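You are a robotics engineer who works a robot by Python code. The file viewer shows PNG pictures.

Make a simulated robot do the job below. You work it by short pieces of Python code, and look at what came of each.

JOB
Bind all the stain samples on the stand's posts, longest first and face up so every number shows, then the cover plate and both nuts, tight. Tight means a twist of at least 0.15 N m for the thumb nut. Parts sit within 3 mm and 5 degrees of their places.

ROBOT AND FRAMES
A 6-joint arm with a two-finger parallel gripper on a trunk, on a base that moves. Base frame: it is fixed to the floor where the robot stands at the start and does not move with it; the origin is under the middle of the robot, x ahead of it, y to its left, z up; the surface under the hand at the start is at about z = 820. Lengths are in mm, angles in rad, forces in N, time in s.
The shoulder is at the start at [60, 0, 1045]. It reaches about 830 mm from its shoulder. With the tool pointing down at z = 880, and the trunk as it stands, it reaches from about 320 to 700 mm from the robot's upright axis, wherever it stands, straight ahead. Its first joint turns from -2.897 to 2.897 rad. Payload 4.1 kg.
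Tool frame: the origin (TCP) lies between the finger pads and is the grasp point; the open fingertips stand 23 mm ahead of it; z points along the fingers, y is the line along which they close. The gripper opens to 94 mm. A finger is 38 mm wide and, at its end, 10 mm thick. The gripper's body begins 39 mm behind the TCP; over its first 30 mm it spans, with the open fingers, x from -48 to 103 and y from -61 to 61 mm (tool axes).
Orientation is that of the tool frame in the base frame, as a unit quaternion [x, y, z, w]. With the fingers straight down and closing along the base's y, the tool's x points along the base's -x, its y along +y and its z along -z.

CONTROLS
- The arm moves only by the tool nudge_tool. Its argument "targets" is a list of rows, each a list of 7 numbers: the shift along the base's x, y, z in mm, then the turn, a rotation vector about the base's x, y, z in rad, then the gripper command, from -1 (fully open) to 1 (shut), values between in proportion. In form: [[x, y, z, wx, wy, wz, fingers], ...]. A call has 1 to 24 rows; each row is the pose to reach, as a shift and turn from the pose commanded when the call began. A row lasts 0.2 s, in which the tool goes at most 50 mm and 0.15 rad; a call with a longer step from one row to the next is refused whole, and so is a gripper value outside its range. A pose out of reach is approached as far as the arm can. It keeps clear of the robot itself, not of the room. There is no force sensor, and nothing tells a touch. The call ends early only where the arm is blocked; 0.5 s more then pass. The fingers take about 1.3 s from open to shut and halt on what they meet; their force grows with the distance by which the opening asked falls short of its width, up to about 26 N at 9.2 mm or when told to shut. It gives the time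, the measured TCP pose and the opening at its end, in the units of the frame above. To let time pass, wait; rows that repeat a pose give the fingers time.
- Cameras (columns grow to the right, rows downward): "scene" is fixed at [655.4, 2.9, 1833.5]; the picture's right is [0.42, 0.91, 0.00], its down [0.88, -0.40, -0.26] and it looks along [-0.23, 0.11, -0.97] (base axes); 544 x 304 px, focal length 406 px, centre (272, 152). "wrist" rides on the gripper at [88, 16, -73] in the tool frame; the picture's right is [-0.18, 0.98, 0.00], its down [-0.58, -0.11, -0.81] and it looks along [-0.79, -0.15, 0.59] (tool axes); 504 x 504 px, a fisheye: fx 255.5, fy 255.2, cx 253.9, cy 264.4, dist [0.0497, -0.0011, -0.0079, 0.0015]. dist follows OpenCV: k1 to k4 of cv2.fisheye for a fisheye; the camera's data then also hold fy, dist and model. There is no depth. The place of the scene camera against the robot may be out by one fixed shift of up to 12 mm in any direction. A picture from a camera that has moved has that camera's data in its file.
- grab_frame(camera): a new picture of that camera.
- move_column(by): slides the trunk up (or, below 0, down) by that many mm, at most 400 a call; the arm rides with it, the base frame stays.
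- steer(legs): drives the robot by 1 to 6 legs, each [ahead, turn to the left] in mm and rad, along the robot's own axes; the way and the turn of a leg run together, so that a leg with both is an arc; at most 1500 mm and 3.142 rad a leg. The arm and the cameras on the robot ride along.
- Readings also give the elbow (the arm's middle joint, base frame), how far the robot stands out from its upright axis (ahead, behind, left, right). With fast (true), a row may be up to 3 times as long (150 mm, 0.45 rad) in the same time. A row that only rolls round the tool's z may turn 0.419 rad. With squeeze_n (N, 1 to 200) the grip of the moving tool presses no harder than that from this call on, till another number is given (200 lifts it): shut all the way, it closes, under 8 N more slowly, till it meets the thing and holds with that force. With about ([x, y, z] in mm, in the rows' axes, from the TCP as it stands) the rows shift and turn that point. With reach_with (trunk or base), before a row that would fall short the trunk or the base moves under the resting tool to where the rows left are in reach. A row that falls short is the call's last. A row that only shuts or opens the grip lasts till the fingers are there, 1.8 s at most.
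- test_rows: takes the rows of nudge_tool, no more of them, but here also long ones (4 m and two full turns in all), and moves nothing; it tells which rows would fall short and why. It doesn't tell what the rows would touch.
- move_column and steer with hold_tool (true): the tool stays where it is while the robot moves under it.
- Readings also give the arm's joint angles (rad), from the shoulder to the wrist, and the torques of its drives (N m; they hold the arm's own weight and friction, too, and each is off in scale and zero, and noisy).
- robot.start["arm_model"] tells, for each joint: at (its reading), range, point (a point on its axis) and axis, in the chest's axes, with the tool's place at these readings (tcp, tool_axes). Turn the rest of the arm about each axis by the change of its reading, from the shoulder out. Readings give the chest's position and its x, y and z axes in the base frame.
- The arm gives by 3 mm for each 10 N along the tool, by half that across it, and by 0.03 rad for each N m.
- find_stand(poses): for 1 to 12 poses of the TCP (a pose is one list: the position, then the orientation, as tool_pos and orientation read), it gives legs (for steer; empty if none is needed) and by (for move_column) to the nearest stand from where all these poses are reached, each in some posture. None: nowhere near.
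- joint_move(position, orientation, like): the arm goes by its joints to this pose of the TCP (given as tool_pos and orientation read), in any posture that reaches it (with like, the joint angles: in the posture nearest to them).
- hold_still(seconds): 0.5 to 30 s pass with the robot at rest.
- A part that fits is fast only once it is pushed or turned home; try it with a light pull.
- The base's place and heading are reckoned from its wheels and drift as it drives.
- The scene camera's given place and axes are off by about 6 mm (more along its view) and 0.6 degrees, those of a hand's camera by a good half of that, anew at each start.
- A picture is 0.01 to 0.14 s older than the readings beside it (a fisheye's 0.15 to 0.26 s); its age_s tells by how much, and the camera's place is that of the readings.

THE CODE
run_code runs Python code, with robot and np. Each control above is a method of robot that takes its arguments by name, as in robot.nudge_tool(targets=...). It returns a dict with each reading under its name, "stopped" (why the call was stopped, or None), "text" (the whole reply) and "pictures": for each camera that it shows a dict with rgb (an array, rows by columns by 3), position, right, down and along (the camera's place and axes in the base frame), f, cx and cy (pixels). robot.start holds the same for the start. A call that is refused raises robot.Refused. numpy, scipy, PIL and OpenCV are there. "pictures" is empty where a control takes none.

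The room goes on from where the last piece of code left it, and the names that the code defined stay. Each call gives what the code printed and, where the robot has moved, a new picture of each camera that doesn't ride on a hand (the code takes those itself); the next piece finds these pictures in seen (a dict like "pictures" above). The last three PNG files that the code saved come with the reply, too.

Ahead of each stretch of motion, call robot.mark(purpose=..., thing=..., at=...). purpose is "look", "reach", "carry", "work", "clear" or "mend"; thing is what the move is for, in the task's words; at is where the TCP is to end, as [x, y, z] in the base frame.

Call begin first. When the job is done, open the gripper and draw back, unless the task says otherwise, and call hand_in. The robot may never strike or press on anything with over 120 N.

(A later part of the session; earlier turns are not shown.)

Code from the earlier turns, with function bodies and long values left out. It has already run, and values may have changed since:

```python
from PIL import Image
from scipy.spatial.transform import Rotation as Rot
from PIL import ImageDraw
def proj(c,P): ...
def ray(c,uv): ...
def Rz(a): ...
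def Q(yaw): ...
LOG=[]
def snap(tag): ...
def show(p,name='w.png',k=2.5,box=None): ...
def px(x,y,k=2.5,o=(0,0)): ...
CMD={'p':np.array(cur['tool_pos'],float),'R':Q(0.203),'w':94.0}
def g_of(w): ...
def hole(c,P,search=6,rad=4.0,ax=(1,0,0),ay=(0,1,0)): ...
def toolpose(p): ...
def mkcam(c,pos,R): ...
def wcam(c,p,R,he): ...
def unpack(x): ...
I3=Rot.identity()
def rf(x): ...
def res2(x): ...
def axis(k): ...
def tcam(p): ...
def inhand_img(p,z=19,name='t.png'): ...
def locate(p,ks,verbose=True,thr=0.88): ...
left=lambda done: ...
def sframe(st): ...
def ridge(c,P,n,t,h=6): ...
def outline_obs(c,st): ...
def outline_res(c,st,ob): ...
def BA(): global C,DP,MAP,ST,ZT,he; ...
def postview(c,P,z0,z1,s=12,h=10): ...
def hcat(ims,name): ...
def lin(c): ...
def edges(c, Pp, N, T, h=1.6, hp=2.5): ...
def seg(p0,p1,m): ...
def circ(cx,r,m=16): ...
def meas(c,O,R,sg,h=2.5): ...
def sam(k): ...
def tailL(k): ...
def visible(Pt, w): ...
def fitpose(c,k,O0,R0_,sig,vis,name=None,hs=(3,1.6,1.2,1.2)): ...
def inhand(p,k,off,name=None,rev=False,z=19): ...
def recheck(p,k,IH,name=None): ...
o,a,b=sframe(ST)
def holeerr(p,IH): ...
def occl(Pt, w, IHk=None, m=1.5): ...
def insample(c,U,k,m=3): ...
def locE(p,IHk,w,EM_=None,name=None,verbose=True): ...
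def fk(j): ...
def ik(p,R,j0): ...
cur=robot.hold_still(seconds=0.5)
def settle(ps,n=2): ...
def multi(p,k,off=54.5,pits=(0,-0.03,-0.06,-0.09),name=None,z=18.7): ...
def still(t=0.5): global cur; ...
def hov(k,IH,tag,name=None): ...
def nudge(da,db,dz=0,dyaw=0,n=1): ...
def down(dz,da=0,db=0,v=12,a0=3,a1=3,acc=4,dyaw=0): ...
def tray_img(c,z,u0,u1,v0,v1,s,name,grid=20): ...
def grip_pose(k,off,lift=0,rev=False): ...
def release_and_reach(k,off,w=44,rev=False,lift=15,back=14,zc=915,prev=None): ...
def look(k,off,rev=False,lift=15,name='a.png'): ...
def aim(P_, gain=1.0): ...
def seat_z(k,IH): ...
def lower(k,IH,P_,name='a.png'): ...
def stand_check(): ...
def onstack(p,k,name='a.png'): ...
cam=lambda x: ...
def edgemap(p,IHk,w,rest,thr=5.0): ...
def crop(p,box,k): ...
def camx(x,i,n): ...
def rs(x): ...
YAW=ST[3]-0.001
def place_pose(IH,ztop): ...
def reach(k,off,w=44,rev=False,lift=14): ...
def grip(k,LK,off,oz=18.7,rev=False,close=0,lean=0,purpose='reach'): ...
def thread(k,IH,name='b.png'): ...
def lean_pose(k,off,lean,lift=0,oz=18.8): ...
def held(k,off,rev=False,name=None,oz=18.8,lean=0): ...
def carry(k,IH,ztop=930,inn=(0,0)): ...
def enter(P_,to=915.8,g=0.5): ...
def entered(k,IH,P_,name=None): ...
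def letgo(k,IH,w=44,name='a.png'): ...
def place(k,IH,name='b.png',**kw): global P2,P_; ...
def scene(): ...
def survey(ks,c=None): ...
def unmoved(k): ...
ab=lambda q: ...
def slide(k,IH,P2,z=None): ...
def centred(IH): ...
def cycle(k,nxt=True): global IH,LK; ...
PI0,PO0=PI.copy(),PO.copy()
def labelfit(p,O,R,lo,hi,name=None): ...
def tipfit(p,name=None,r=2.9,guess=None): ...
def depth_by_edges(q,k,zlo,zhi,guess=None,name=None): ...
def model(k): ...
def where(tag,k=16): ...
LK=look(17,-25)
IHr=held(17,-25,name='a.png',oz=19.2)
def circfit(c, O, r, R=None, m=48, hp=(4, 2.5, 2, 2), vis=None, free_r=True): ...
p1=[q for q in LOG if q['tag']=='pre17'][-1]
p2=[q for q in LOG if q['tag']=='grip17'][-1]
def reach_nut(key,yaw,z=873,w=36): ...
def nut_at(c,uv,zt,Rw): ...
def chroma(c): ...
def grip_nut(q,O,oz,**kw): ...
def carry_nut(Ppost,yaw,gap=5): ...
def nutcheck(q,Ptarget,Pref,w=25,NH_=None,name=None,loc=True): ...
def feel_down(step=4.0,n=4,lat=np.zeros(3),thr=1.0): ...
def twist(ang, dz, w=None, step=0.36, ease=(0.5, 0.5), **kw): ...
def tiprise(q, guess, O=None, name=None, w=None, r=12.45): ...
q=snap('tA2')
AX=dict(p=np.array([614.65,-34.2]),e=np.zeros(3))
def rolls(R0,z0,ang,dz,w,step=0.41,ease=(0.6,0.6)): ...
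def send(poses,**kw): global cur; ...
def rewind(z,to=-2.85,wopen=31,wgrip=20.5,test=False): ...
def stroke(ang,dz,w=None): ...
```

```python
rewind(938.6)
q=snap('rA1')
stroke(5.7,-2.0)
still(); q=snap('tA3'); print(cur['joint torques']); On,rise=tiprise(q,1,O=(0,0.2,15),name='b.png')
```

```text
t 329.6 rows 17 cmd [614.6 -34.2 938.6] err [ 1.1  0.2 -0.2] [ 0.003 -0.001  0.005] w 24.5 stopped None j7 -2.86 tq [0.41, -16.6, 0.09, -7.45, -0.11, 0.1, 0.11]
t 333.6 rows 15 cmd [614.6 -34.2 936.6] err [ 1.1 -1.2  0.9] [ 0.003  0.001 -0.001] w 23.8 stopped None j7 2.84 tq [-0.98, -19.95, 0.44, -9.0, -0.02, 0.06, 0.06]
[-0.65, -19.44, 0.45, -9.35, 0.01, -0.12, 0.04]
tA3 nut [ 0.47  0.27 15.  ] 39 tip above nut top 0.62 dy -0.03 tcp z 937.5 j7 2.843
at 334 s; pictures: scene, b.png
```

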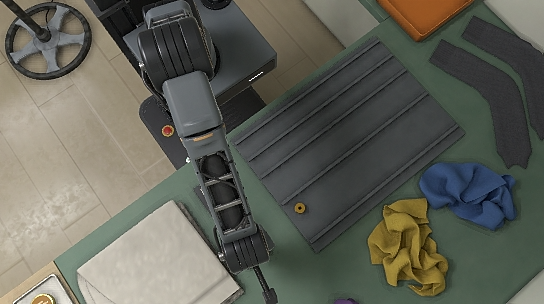

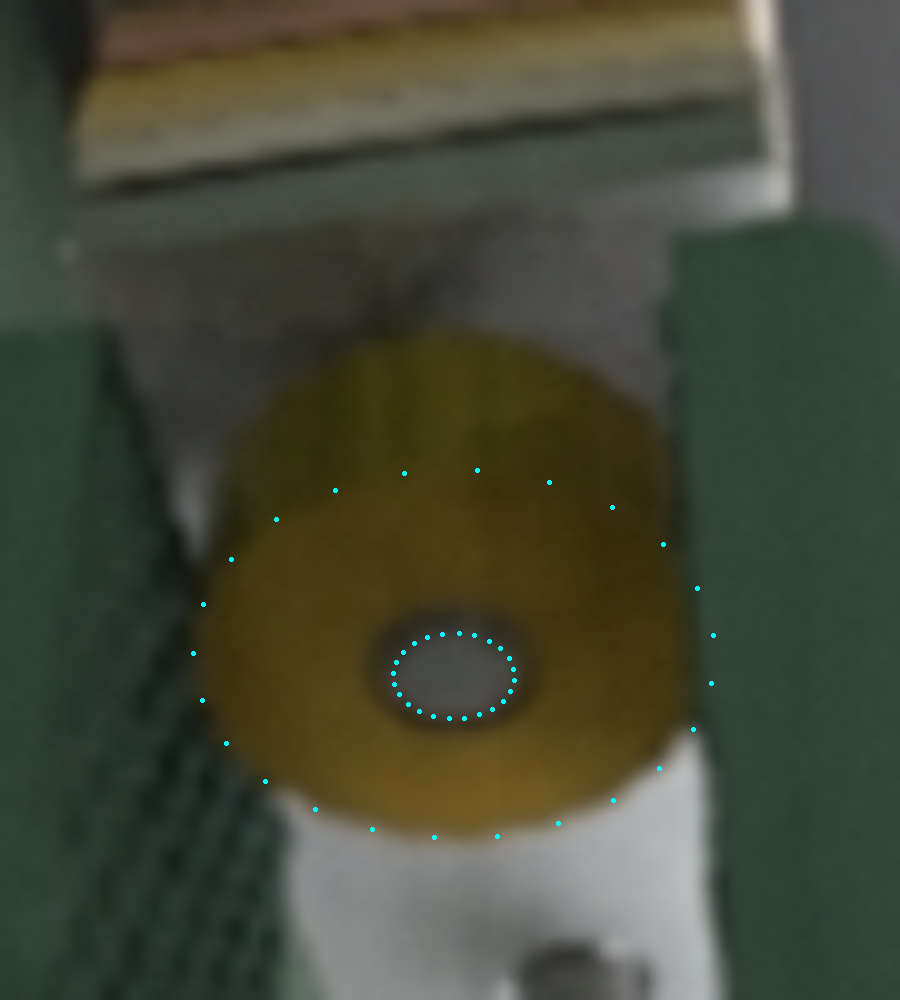

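```python
print({k:v for k,v in cur.items() if k not in('pictures','text')})
for t in('inA2','tA1','tA2','rA1','tA3'):
    q=[x for x in LOG if x['tag']==t][-1]; c=tcam(q); print(t,q['j'],q['tcp'],toolpose(q)[0].round(1))
    if t!='rA1':
        z=15 if t=='tA3' else 19.3
        n=circfit(c,np.array([0,0.2,z]),12.45,I3,m=60,hp=(3.5,2.5,2),vis=lambda P: visible(P,26.5)); print('   ',n)
show([x for x in LOG if x['tag']=='rA1'][-1],'a.png',3,(0,0,504,340))
```

```text
{'stopped': None, 'clock': 334.1, 'tool_pos': [615.7, -35.4, 937.5], 'orientation': [0.995, 0.097, 0.0, -0.001], 'gripper_width': 23.8, 'joint angles': [0.307, 0.616, 0.0, 1.567, 0.002, 0.96, 2.843], 'joint torques': [-0.65, -19.44, 0.45, -9.35, 0.01, -0.12, 0.04], 'elbow': [317.3, -1.6, 1277.8], 'trunk travel left (down, up)': [-475.0, 115.0], 'robot x, y, heading': [50.8, 5.8, 0.203], 'stands out': [659.0, 261.0, 289.0, 268.0], 'chest position': [52.3, 5.3, 1045.3], 'chest axes': [[0.9794, 0.2018, -0.0003], [-0.2018, 0.9794, 0.0], [0.0003, 0.0, 1.0]]}
inA2 [0.307, 0.606, 0.0, 1.566, 0.0, 0.969, -0.286] [614.  -34.2 944. ] [614.  -34.  944.2]
    (array([-0.50223239,  0.28503864, 19.3       ]), np.float64(12.23155229857863), 47, 0.11357811106699305)
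tA1 [0.302, 0.607, 0.0, 1.562, -0.007, 0.969, 1.267] [615.8 -33.  943.3] [616.3 -33.4 943. ]
    (array([-0.59061758,  0.14898868, 19.3       ]), np.float64(12.199941456783801), 43, 0.19216113506401855)
tA2 [0.304, 0.616, 0.0, 1.55, -0.003, 0.979, 2.85] [616.6 -34.1 943.3] [616.9 -35.2 943.5]
    (array([-0.7972112 ,  0.02149486, 19.3       ]), np.float64(12.282290351392806), 45, 0.14893368173919988)
rA1 [0.307, 0.614, 0.0, 1.566, 0.002, 0.96, -2.862] [615.8 -34.  938.4] [615.5 -34.7 938.9]
tA3 [0.307, 0.616, 0.0, 1.567, 0.002, 0.96, 2.843] [615.7 -35.4 937.5] [615.2 -35.4 937.1]
    (array([ 0.40298728,  0.09771849, 15.        ]), np.float64(12.304282919348088), 42, 0.136005074176296)
at 334 s; pictures: a.png
```

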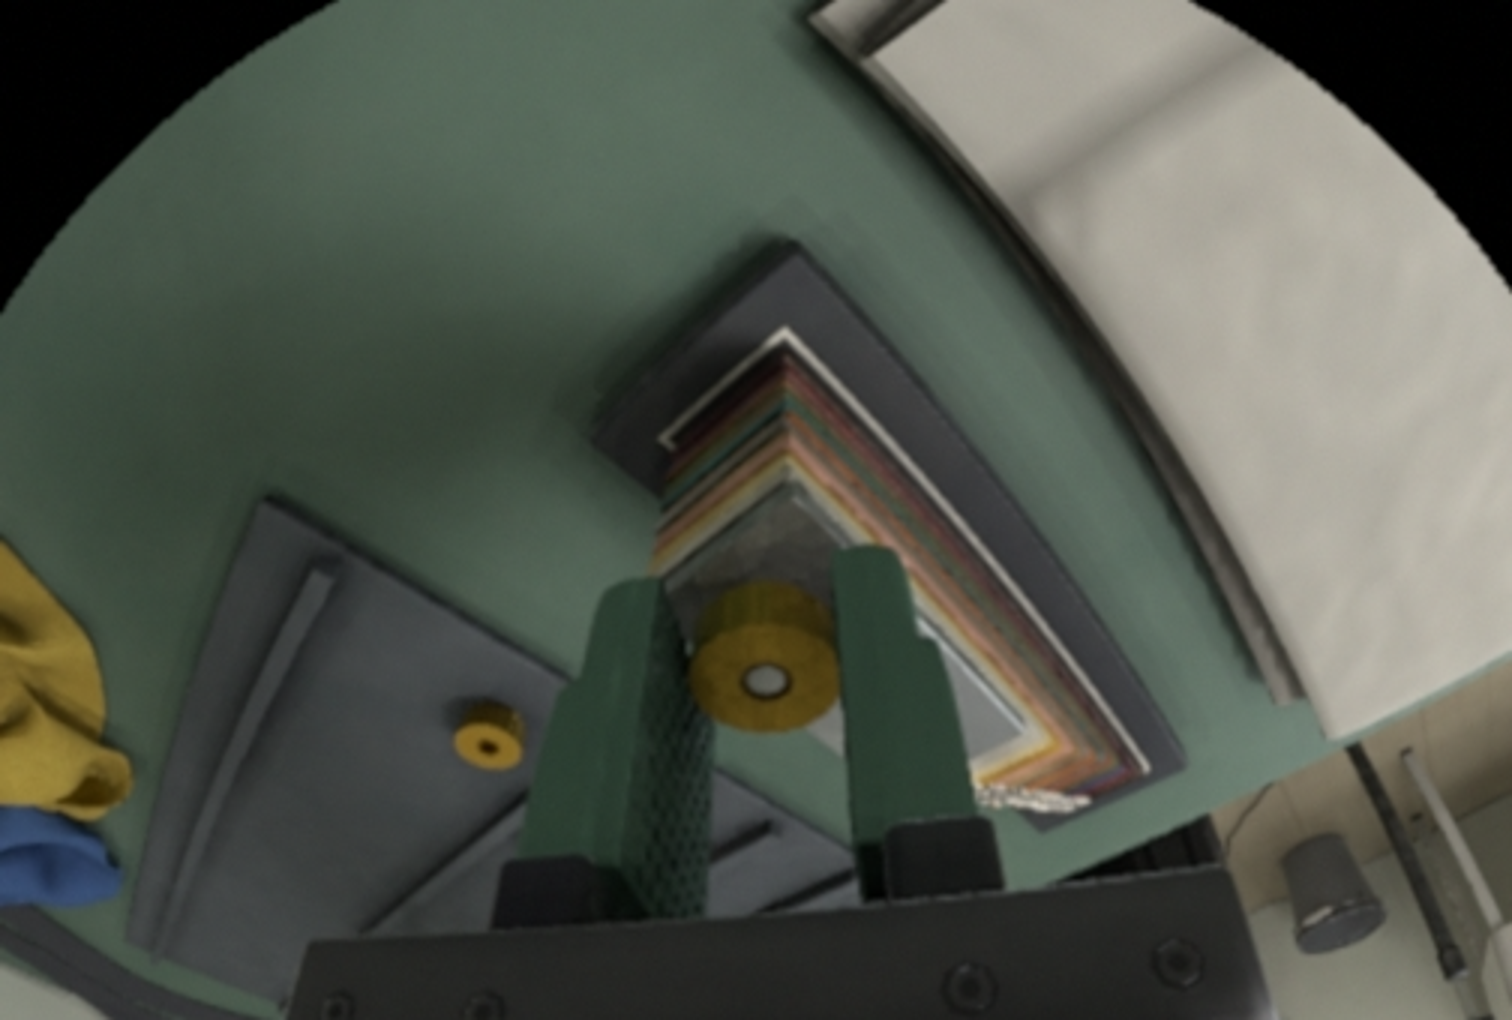

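```python
def run_stroke(tag,rise,ang=5.7,wgrip=21.6,pitch=1.1,O=(0,0.2,15.3)):
    rewind(CMD['p'][2]+0.3,wgrip=wgrip); stroke(ang,-pitch*ang/6.283-0.3)
    q=snap(tag); return q
def settle(q,tag,rise,O=(0,0.2,15.3),name='b.png'):
    return tiprise(q,rise,O=O,name=name)
RISE=[0.62]
for i in(4,5):
    rewind(CMD['p'][2]+0.5,wgrip=21.6); stroke(5.7,-1.5)
    tq=cur['joint torques'][6]; q=snap('tA%d'%i); On,rise=tiprise(q,RISE[-1]+1,O=(0,0.2,15.3),name='b.png'); RISE.append(rise)
    if tq>0.17: break
show(q,'a.png',3,(0,0,504,340))
```

```text
t 339.4 rows 17 cmd [614.6 -34.2 937.1] err [-0.5  0.   2.1] [ 0.001  0.001 -0.002] w 24.4 stopped None j7 -2.85 tq [-0.97, -15.06, 0.27, -7.03, 0.01, -0.06, 0.14]
t 342.8 rows 15 cmd [614.6 -34.2 935.6] err [ 1.2 -1.6  0.7] [-0.001  0.003 -0.003] w 24.3 stopped None j7 2.85 tq [-0.28, -15.34, 0.41, -6.55, -0.05, 0.03, 0.12]
tA4 nut [-0.26  0.08 15.3 ] 44 tip above nut top 1.76 dy 0.06 tcp z 936.3 j7 2.855
t 347.6 rows 17 cmd [614.6 -34.2 936.1] err [ 0.1 -0.1 -0.5] [-0.001 -0.001 -0.003] w 24.3 stopped None j7 -2.85 tq [0.3, -16.69, 0.44, -7.26, -0.24, 0.18, 0.09]
t 351.0 rows 15 cmd [614.6 -34.2 934.6] err [1.8 0.  0.1] [-0.003  0.001 -0.004] w 23.8 stopped None j7 2.85 tq [-1.12, -16.74, 0.29, -6.44, 0.11, 0.44, 0.1]
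tA5 nut [-2.   -0.13 15.3 ] 43 tip above nut top 2.81 dy 0.20 tcp z 934.7 j7 2.854
at 351 s; pictures: scene, b.png, a.png
```

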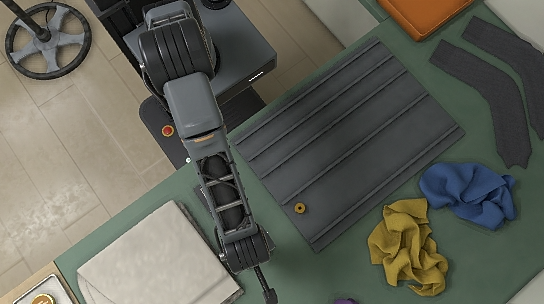

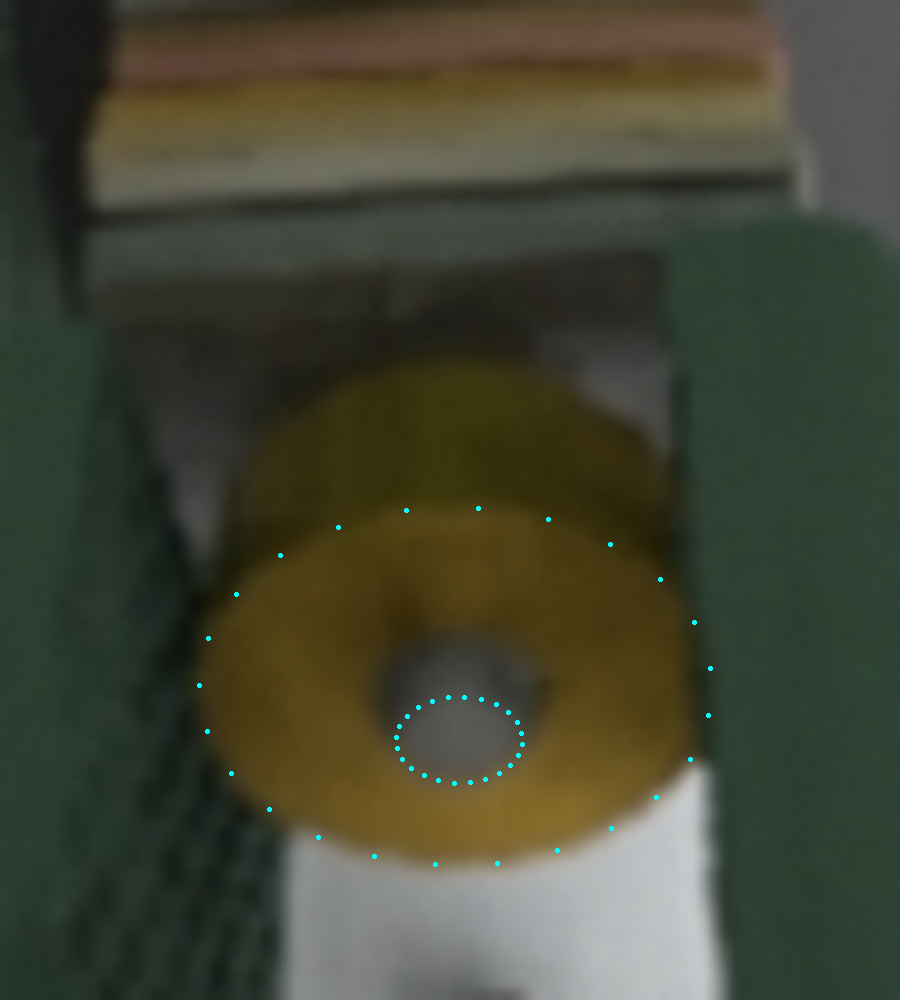

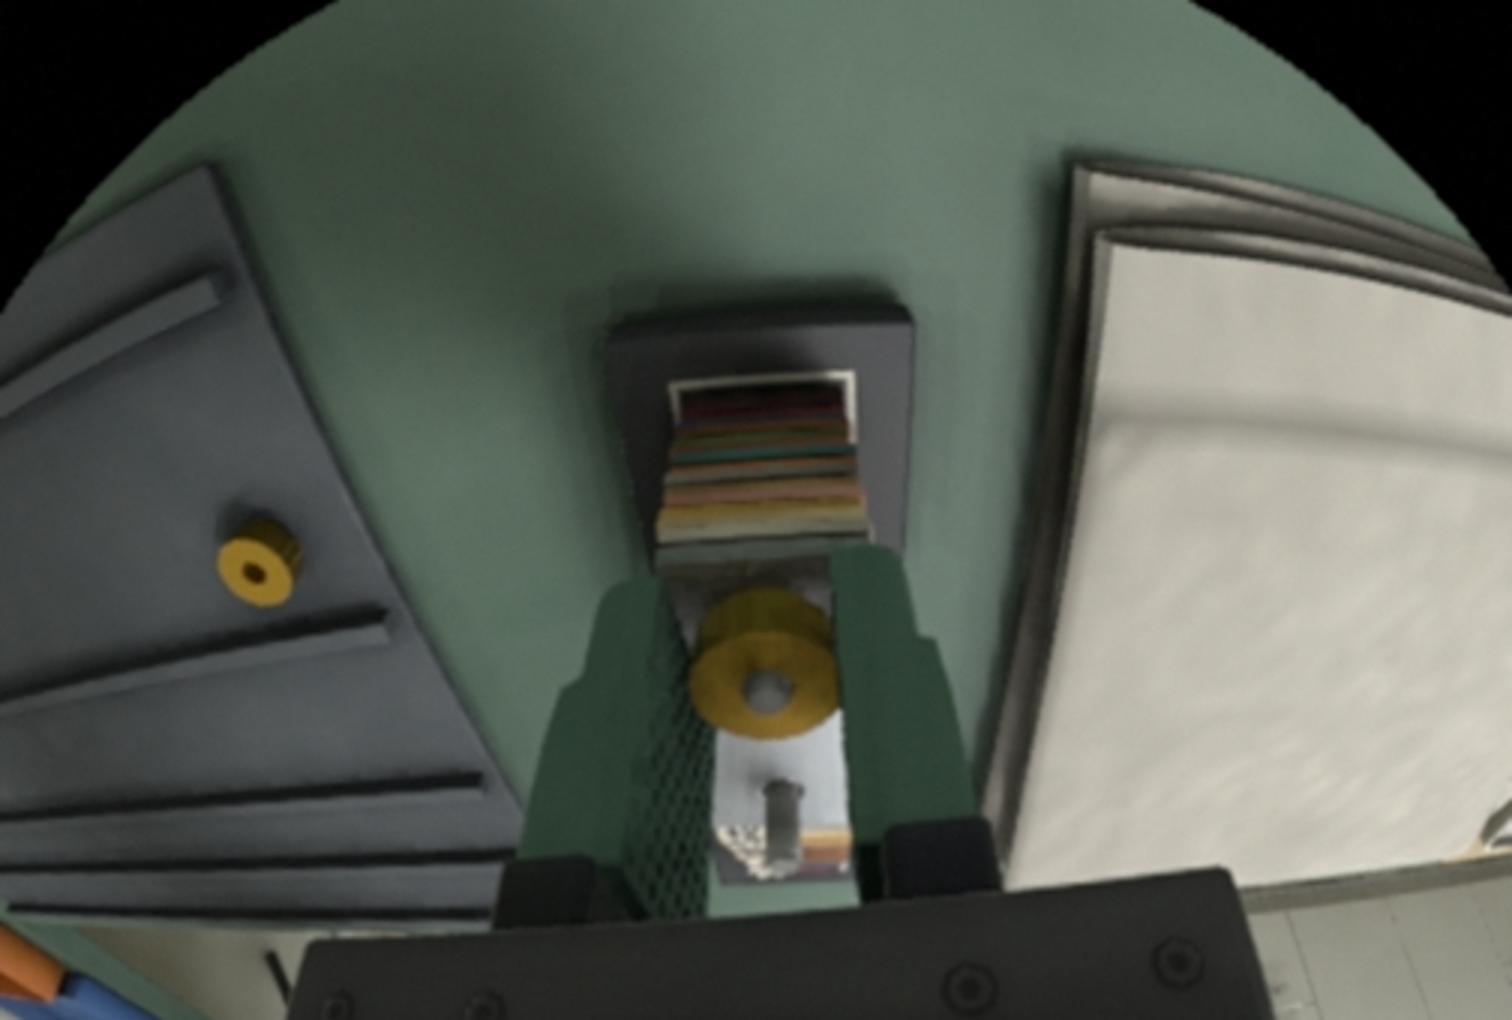

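```python
for i in(6,7):
    rewind(CMD['p'][2]+0.4,wgrip=21.6); stroke(5.7,-1.5)
    tq=cur['joint torques'][6]; q=snap('tA%d'%i); On,rise=tiprise(q,RISE[-1]+1.1,O=(0,0.2,14.8),name='b.png'); RISE.append(rise)
    if tq>0.18: break
show(q,'a.png',3,(0,0,504,340))
```

```text
t 355.6 rows 17 cmd [614.6 -34.2 935. ] err [1.6 0.3 0.2] [0.003 0.003 0.001] w 24.3 stopped None j7 -2.86 tq [0.81, -16.72, 0.43, -7.04, -0.26, 0.24, 0.1]
t 359.2 rows 15 cmd [614.6 -34.2 933.5] err [ 0.6 -1.   0.7] [ 0.001  0.003 -0.001] w 24.3 stopped None j7 2.85 tq [0.19, -16.58, 0.53, -8.51, 0.05, -0.38, 0.21]
tA6 nut [-0.21 -0.14 14.8 ] 39 tip above nut top 3.88 dy 0.21 tcp z 934.2 j7 2.847
at 359 s; pictures: scene, b.png, a.png
```

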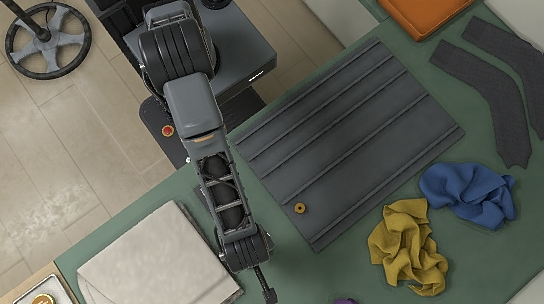

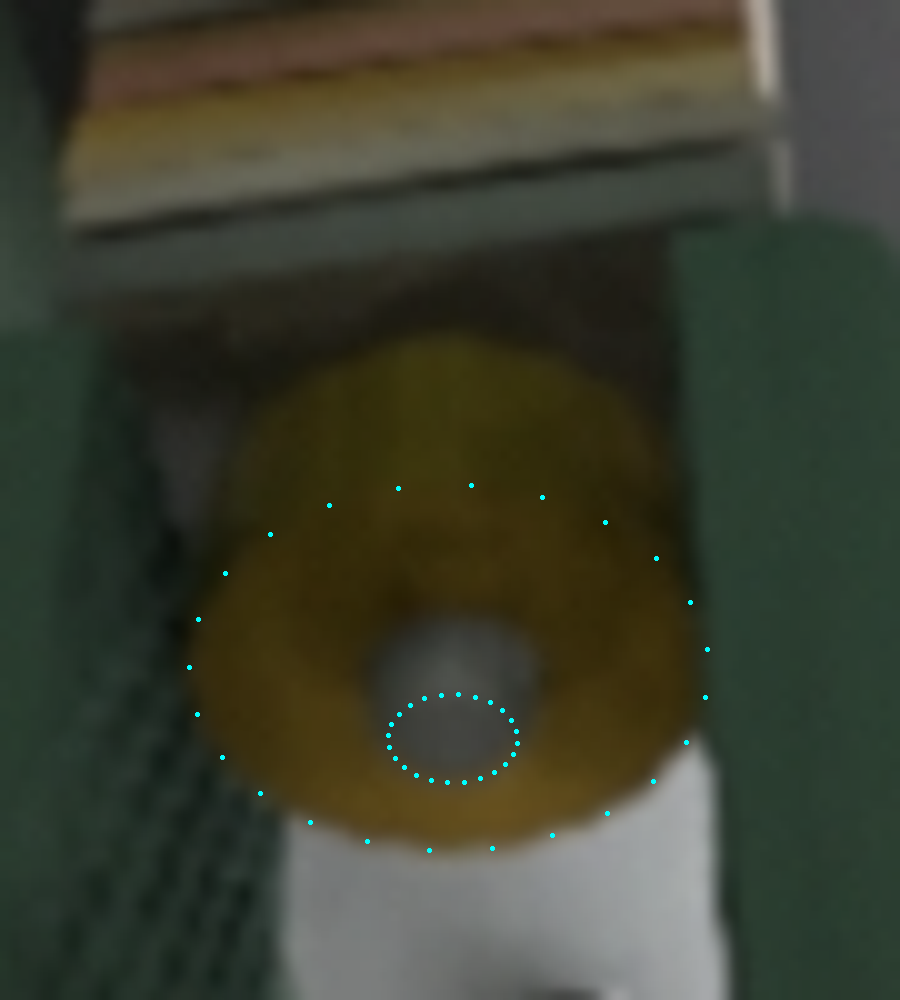

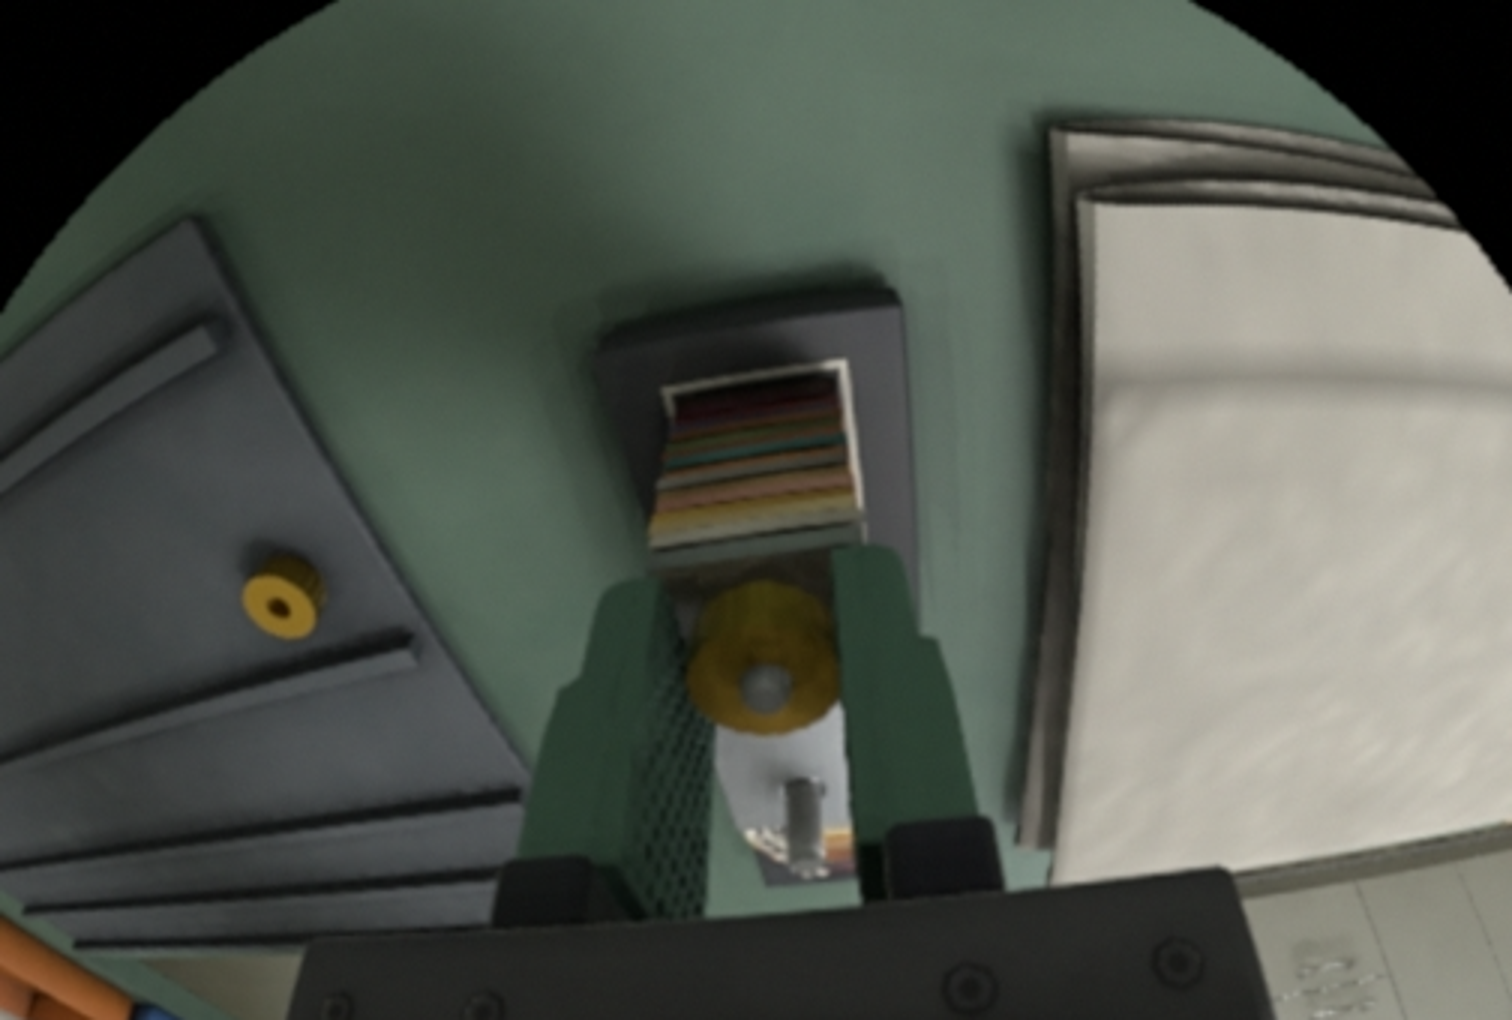

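```python
def tq_avg(n=8):
    global cur
    T=[]
    for i in range(n):
        r=robot.grab_frame(camera='wrist'); 
        if 'joint torques' not in r: r=robot.hold_still(seconds=0.5)
        T.append(r['joint torques'])
    T=np.array(T); print('tq mean',T.mean(0).round(2),'j7',T[:,6],'mean %.3f'%T[:,6].mean(),'clock',r.get('clock')); return T[:,6].mean()
print(robot.grab_frame(camera='wrist').keys())
tq_avg(8)
```

```text
dict_keys(['stopped', 'text', 'taken', 'pictures'])
tq mean [  0.12 -17.05   0.48  -8.27  -0.08  -0.45   0.12] j7 [0.1  0.17 0.1  0.13 0.12 0.1  0.14 0.11] mean 0.121 clock 363.2
at 363 s; pictures: scene
```

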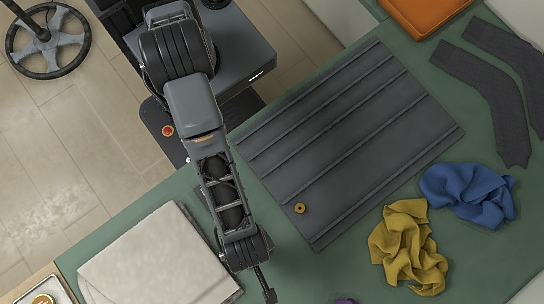

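```python
rewind(CMD['p'][2]+0.4,wgrip=21.6)
for ang in(1.2,2.25,2.25):
    stroke(ang,-1.5*ang/5.7)
    if cur['joint torques'][6]>0.2: break
q=snap('tA7'); On,rise=tiprise(q,RISE[-1]+0.8,O=(0,0.2,14.8),name='b.png'); RISE.append(rise)
show(q,'a.png',3,(0,0,504,340))
```

```text
t 368.0 rows 17 cmd [614.6 -34.2 933.9] err [-0.6  0.2  0.5] [-0.001  0.003 -0.004] w 24.5 stopped None j7 -2.85 tq [-0.31, -16.7, 0.24, -7.5, 0.02, 0.05, 0.03]
t 369.2 rows 4 cmd [614.6 -34.2 933.6] err [-0.  -2.1  0.7] [ 0.002 -0.    -0.   ] w 24.9 stopped None j7 -1.66 tq [-0.39, -15.92, 0.33, -6.74, 0.02, 0.11, 0.04]
t 371.1 rows 7 cmd [614.6 -34.2 933. ] err [ 0.1  0.4 -0.1] [ 0.002 -0.002  0.005] w 24.5 stopped None j7 0.59 tq [0.81, -17.0, 0.67, -6.9, -0.13, 0.1, 0.18]
t 373.0 rows 7 cmd [614.6 -34.2 932.4] err [-0.5 -2.2  0.2] [0.005 0.001 0.004] w 24.2 stopped None j7 2.84 tq [1.29, -16.46, 0.43, -8.22, -0.22, -0.13, 0.16]
tA7 nut [-0.28 -0.32 14.8 ] 42 tip above nut top 4.07 dy 0.13 tcp z 932.6 j7 2.84
at 373 s; pictures: scene, b.png, a.png
```

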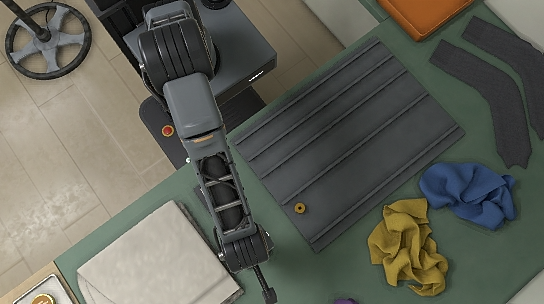

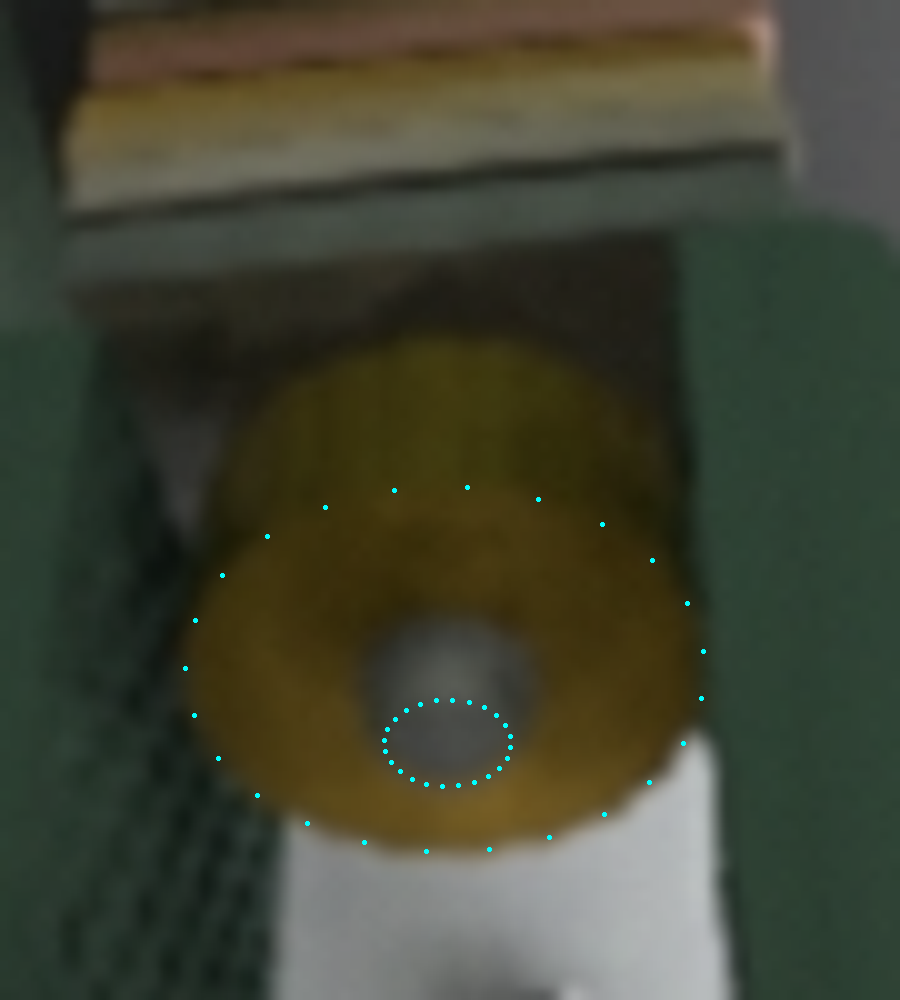

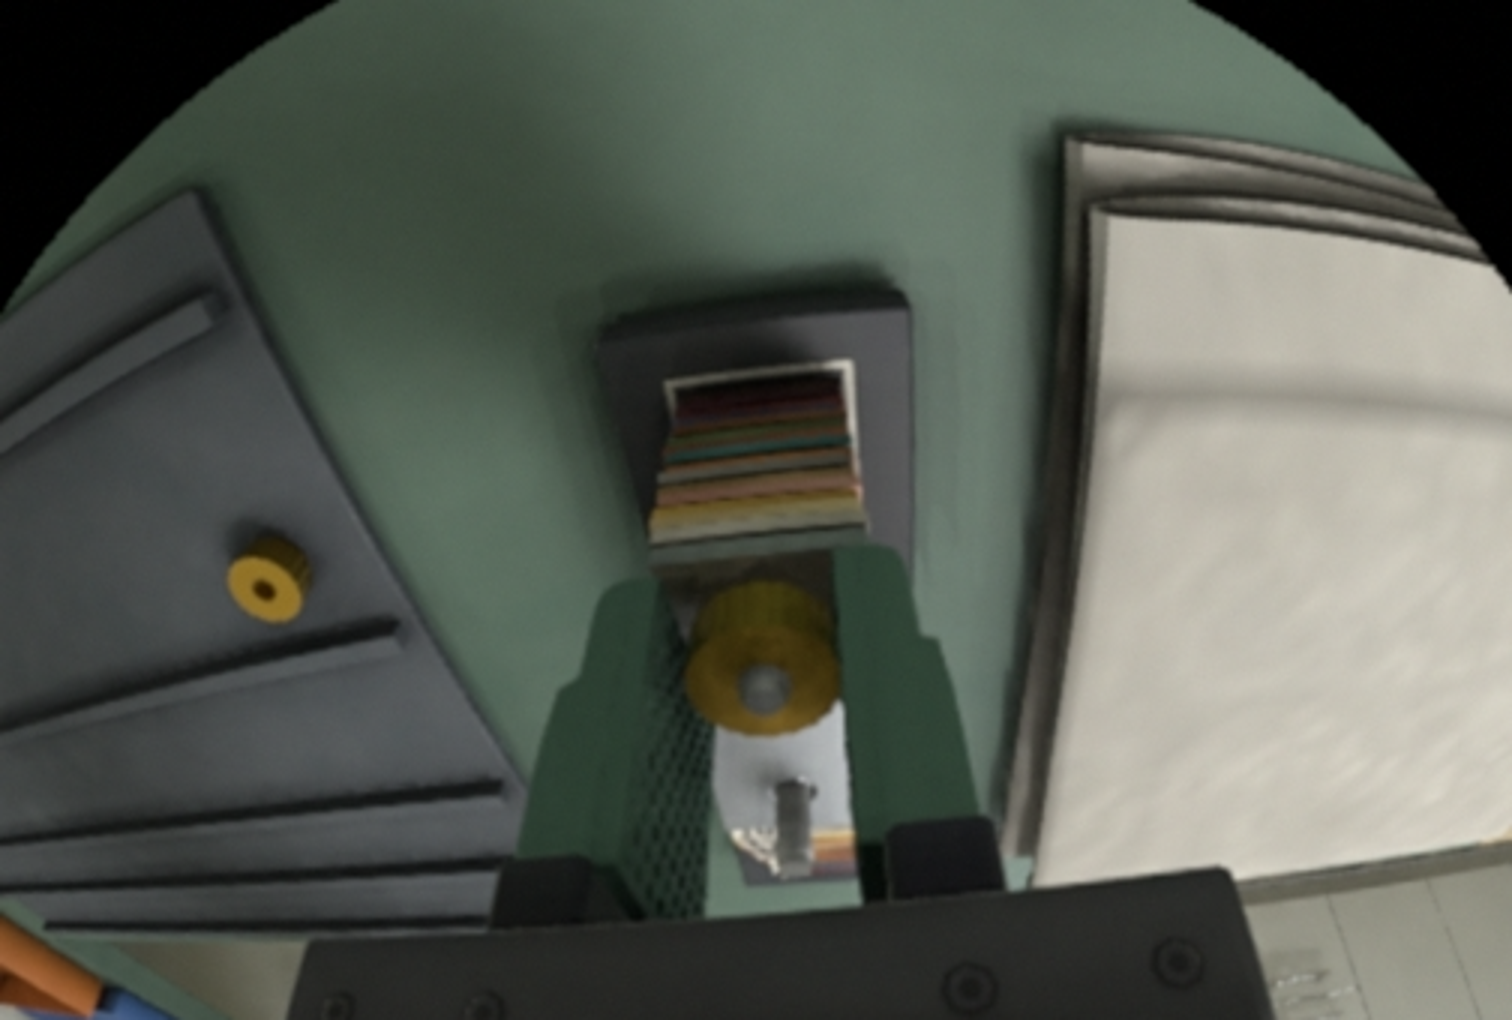

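```python
def L_(t): return [x for x in LOG if x['tag']==t][-1]
# nut height from the view through its bore
for q,(O,R),uv,box in((p1,LK[:2],px(444,192,3),(125,42,171,88)),(p2,IHr,px(388,220,3),(107,50,153,96))):
    c=tcam(q); nz=R.apply([0,0,1]); d=ray(c,uv); Pn=c['position']+d*((O+nz*10-c['position'])@nz)/(d@nz); o1=circfit(c,Pn,4.2,R)
    I=Image.fromarray(np.clip((q['rgb']/255.)**0.5*300,0,255).astype(np.uint8)).crop(box).resize((920,920),Image.BICUBIC); dd=ImageDraw.Draw(I); Pp,N,T=circ(0,1,60)
    for H,col in((0,'cyan'),(10,'red'),(14,'lime'),(18,'magenta')):
        for u in (proj(c,o1[0]-nz*H+o1[1]*R.apply(N))+.5-box[:2])*20: dd.ellipse([u[0]-2,u[1]-2,u[0]+2,u[1]+2],fill=col)
    I.save('a.png' if q is p1 else 'b.png')
show(L_('tA1'),'c.png',7,(120,150,310,260))
```

```text
at 373 s; pictures: a.png, b.png, c.png
```

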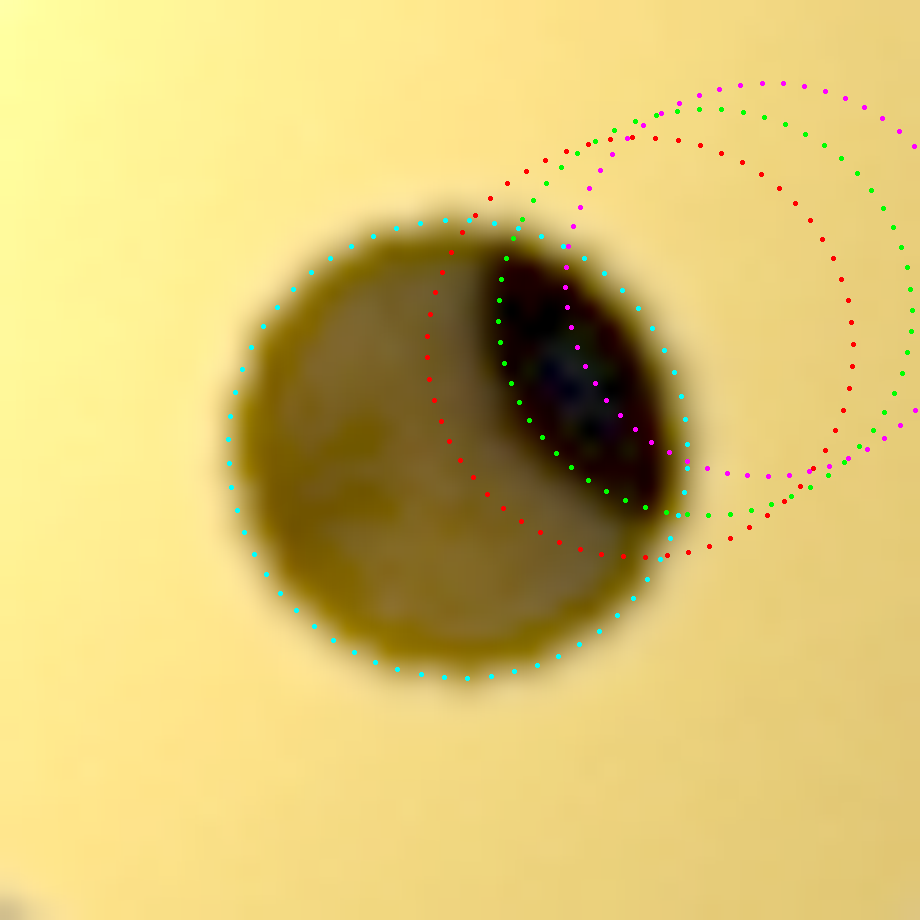

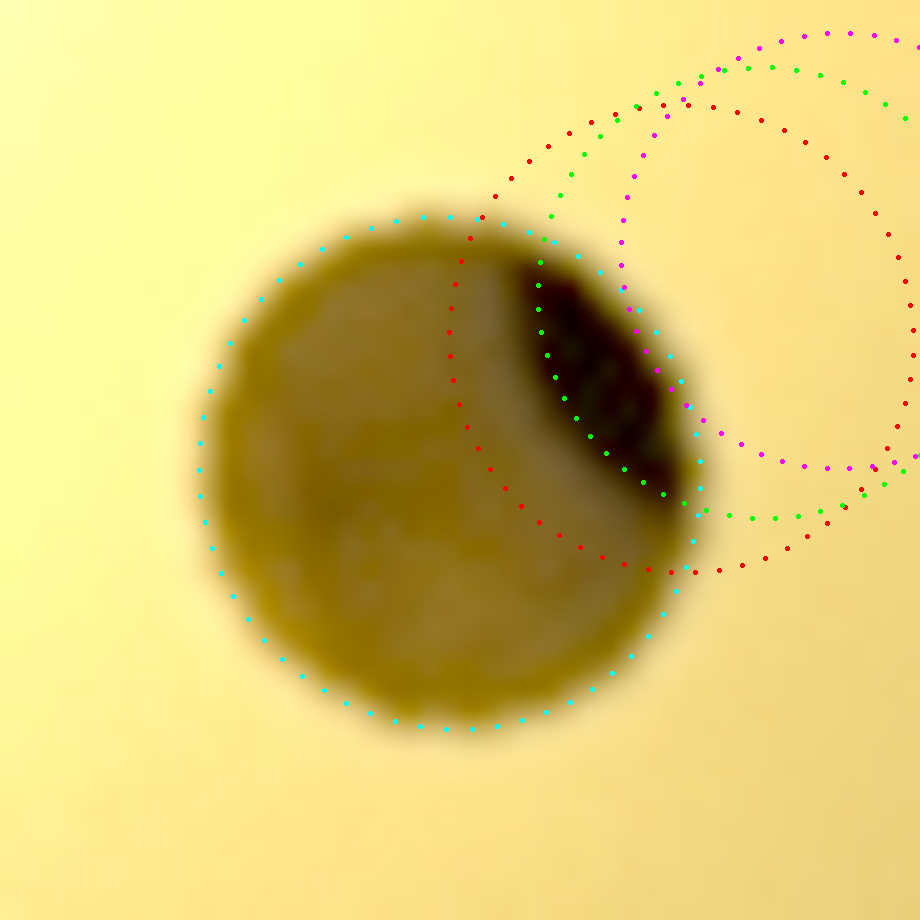

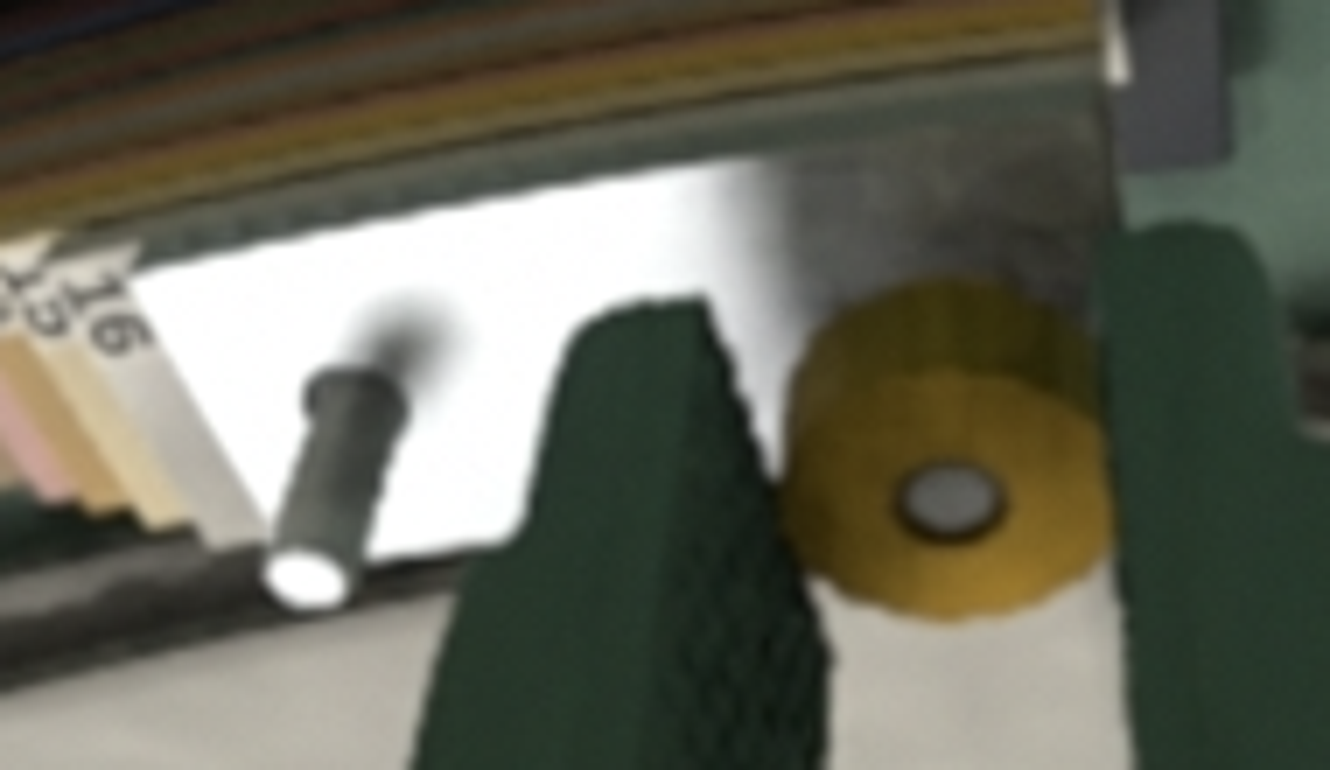

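```python
for t in('hA','inA','inA2'):
    q=L_(t); c=tcam(q); out=[]
    for z0 in(900,902,904):
        O0=q['Ra'].inv().apply(np.r_[PI0[:2],z0]-q['pa']); R0_=q['Ra'].inv()*Rz(YAW)
        vis=lambda P: visible(P,26)&(np.hypot(*((P-c['position'])[:,:2]*((26-c['position'][2])/(P[:,2]-c['position'][2]))[:,None]+c['position'][:2]).T)>17)
        r=fitpose(c,17,O0,R0_,np.array([2,2,3,.002,.002,.01]),vis,'a.png' if t=='hA' else None,hs=(1.5,1.2,1.2))
        W=q['pa']+q['Ra'].apply(r[0]); out.append((np.round([(W-PI0)@a,(W-PI0)@b,W[2]],2).tolist(),round(r[0][2],2),r[2],round(r[3],2)))
    print(t,q['pa'][2].round(2),out)
# side view: inner post, tip and base
q=L_('tA1'); c=tcam(q); Rw=toolpose(q)[1].inv()*Rz(YAW)
tipO=np.array([-0.59,0.15,19.77]); tipI=tipO+Rw.apply([-50,0,0]); print('pred tip px',(proj(c,tipI)+.5-(120,150))*7)
for dz in(16,17,18,19,20,21,22): print(dz,((proj(c,tipI+Rw.apply([0,0,-dz]))+.5-(120,150))*7).round(0),((proj(c,tipI+Rw.apply([-14,18,-dz]))+.5-(120,150))*7).round(0))
```

```text
hA 959.8 [([-1.91, 0.84, 904.52], np.float64(55.06), 65, np.float64(0.19)), ([-1.92, 0.85, 904.63], np.float64(54.96), 61, np.float64(0.12)), ([-1.92, 0.85, 904.63], np.float64(54.96), 59, np.float64(0.13))]
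inA 950.84 [([-1.29, 0.12, 901.94], np.float64(48.81), 52, np.float64(0.18)), ([-1.24, 0.44, 902.89], np.float64(47.87), 42, np.float64(0.27)), ([-1.32, 0.36, 902.64], np.float64(48.12), 45, np.float64(0.24))]
inA2 942.91 [([-1.74, 1.07, 905.12], np.float64(37.64), 44, np.float64(0.11)), ([-1.74, 1.07, 905.12], np.float64(37.65), 44, np.float64(0.11)), ([-0.99, 1.05, 905.17], np.float64(37.6), 32, np.float64(0.17))]
pred tip px [303.36503009 583.15099584]
16 [348. 441.] [106. 306.]
17 [351. 433.] [110. 298.]
18 [353. 425.] [114. 290.]
19 [356. 417.] [118. 282.]
20 [358. 409.] [121. 275.]
21 [361. 401.] [125. 267.]
22 [364. 393.] [129. 259.]
at 373 s; pictures: a.png
```

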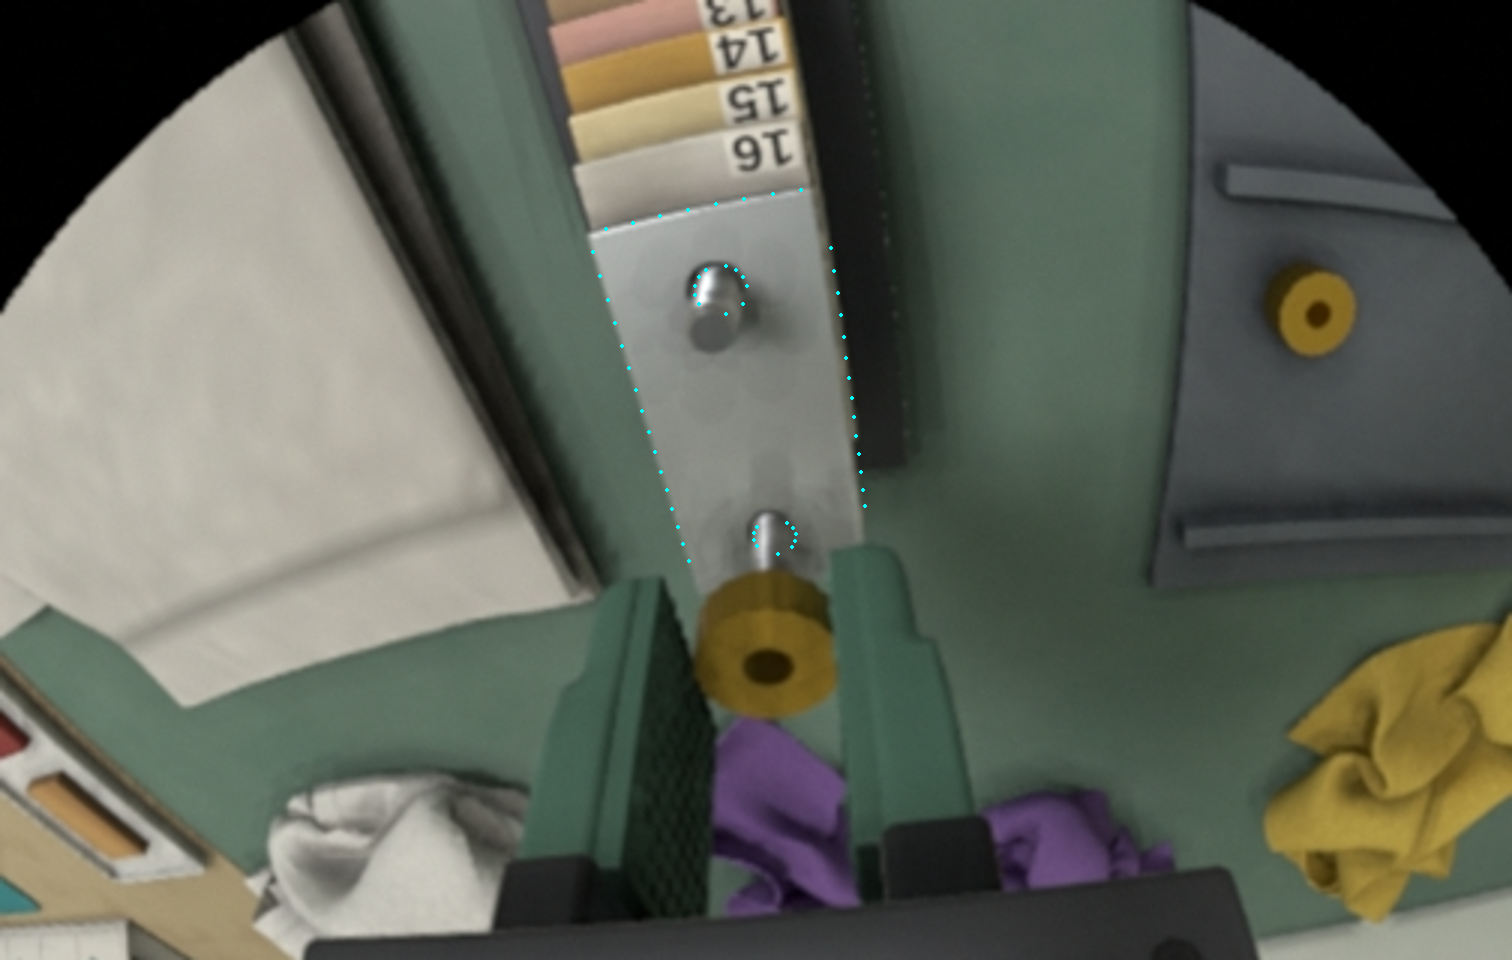

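```python
rewind(CMD['p'][2]+0.6,to=-0.62,wgrip=0)
still(); q0=snap('fA0'); base=cur['joint torques'][6]; print(base)
for ang in(0.33,):
    stroke(ang,-0.1)
    still(); q=snap('fA1'); print(cur['joint torques'])
show(q0,'a.png',10,(210,160,300,260))
On,rise=tiprise(q,4.1,O=(0,0.2,14.8),name='b.png')
locE(q,None,26,name='c.png'); print(q['pa'],(q['Ra']*Q(YAW).inv()).as_rotvec())
```

```text
t 376.5 rows 12 cmd [614.6 -34.2 933. ] err [-0.4 -1.   1.4] [0.    0.003 0.003] w 23.9 stopped None j7 -0.62 tq [-0.82, -16.56, 0.45, -7.43, 0.1, 0.1, 0.09]
0.09
t 377.8 rows 2 cmd [614.6 -34.2 932.9] err [-0.4 -0.8  1.5] [0.001 0.001 0.003] w 23.3 stopped None j7 -0.29 tq [-0.43, -16.78, 0.28, -7.58, 0.16, 0.05, 0.2]
[-0.39, -16.86, 0.35, -7.43, 0.02, 0.07, 0.14]
fA1 nut [-1.36 -0.04 14.8 ] 42 tip above nut top 3.98 dy 0.20 tcp z 934.4 j7 -0.288
locE 2717 med 0.24 px d [ 0.5755 -0.1728 -1.2093  0.0004  0.0025  0.0004] act-cmd [ 0.56 -1.26 -0.33] [0.001  0.0043 0.0038]
[615.21483779 -35.46442908 932.57087427] [-0.00003301  0.00325091  0.00183502]
at 378 s; pictures: scene, a.png, b.png, c.png
```

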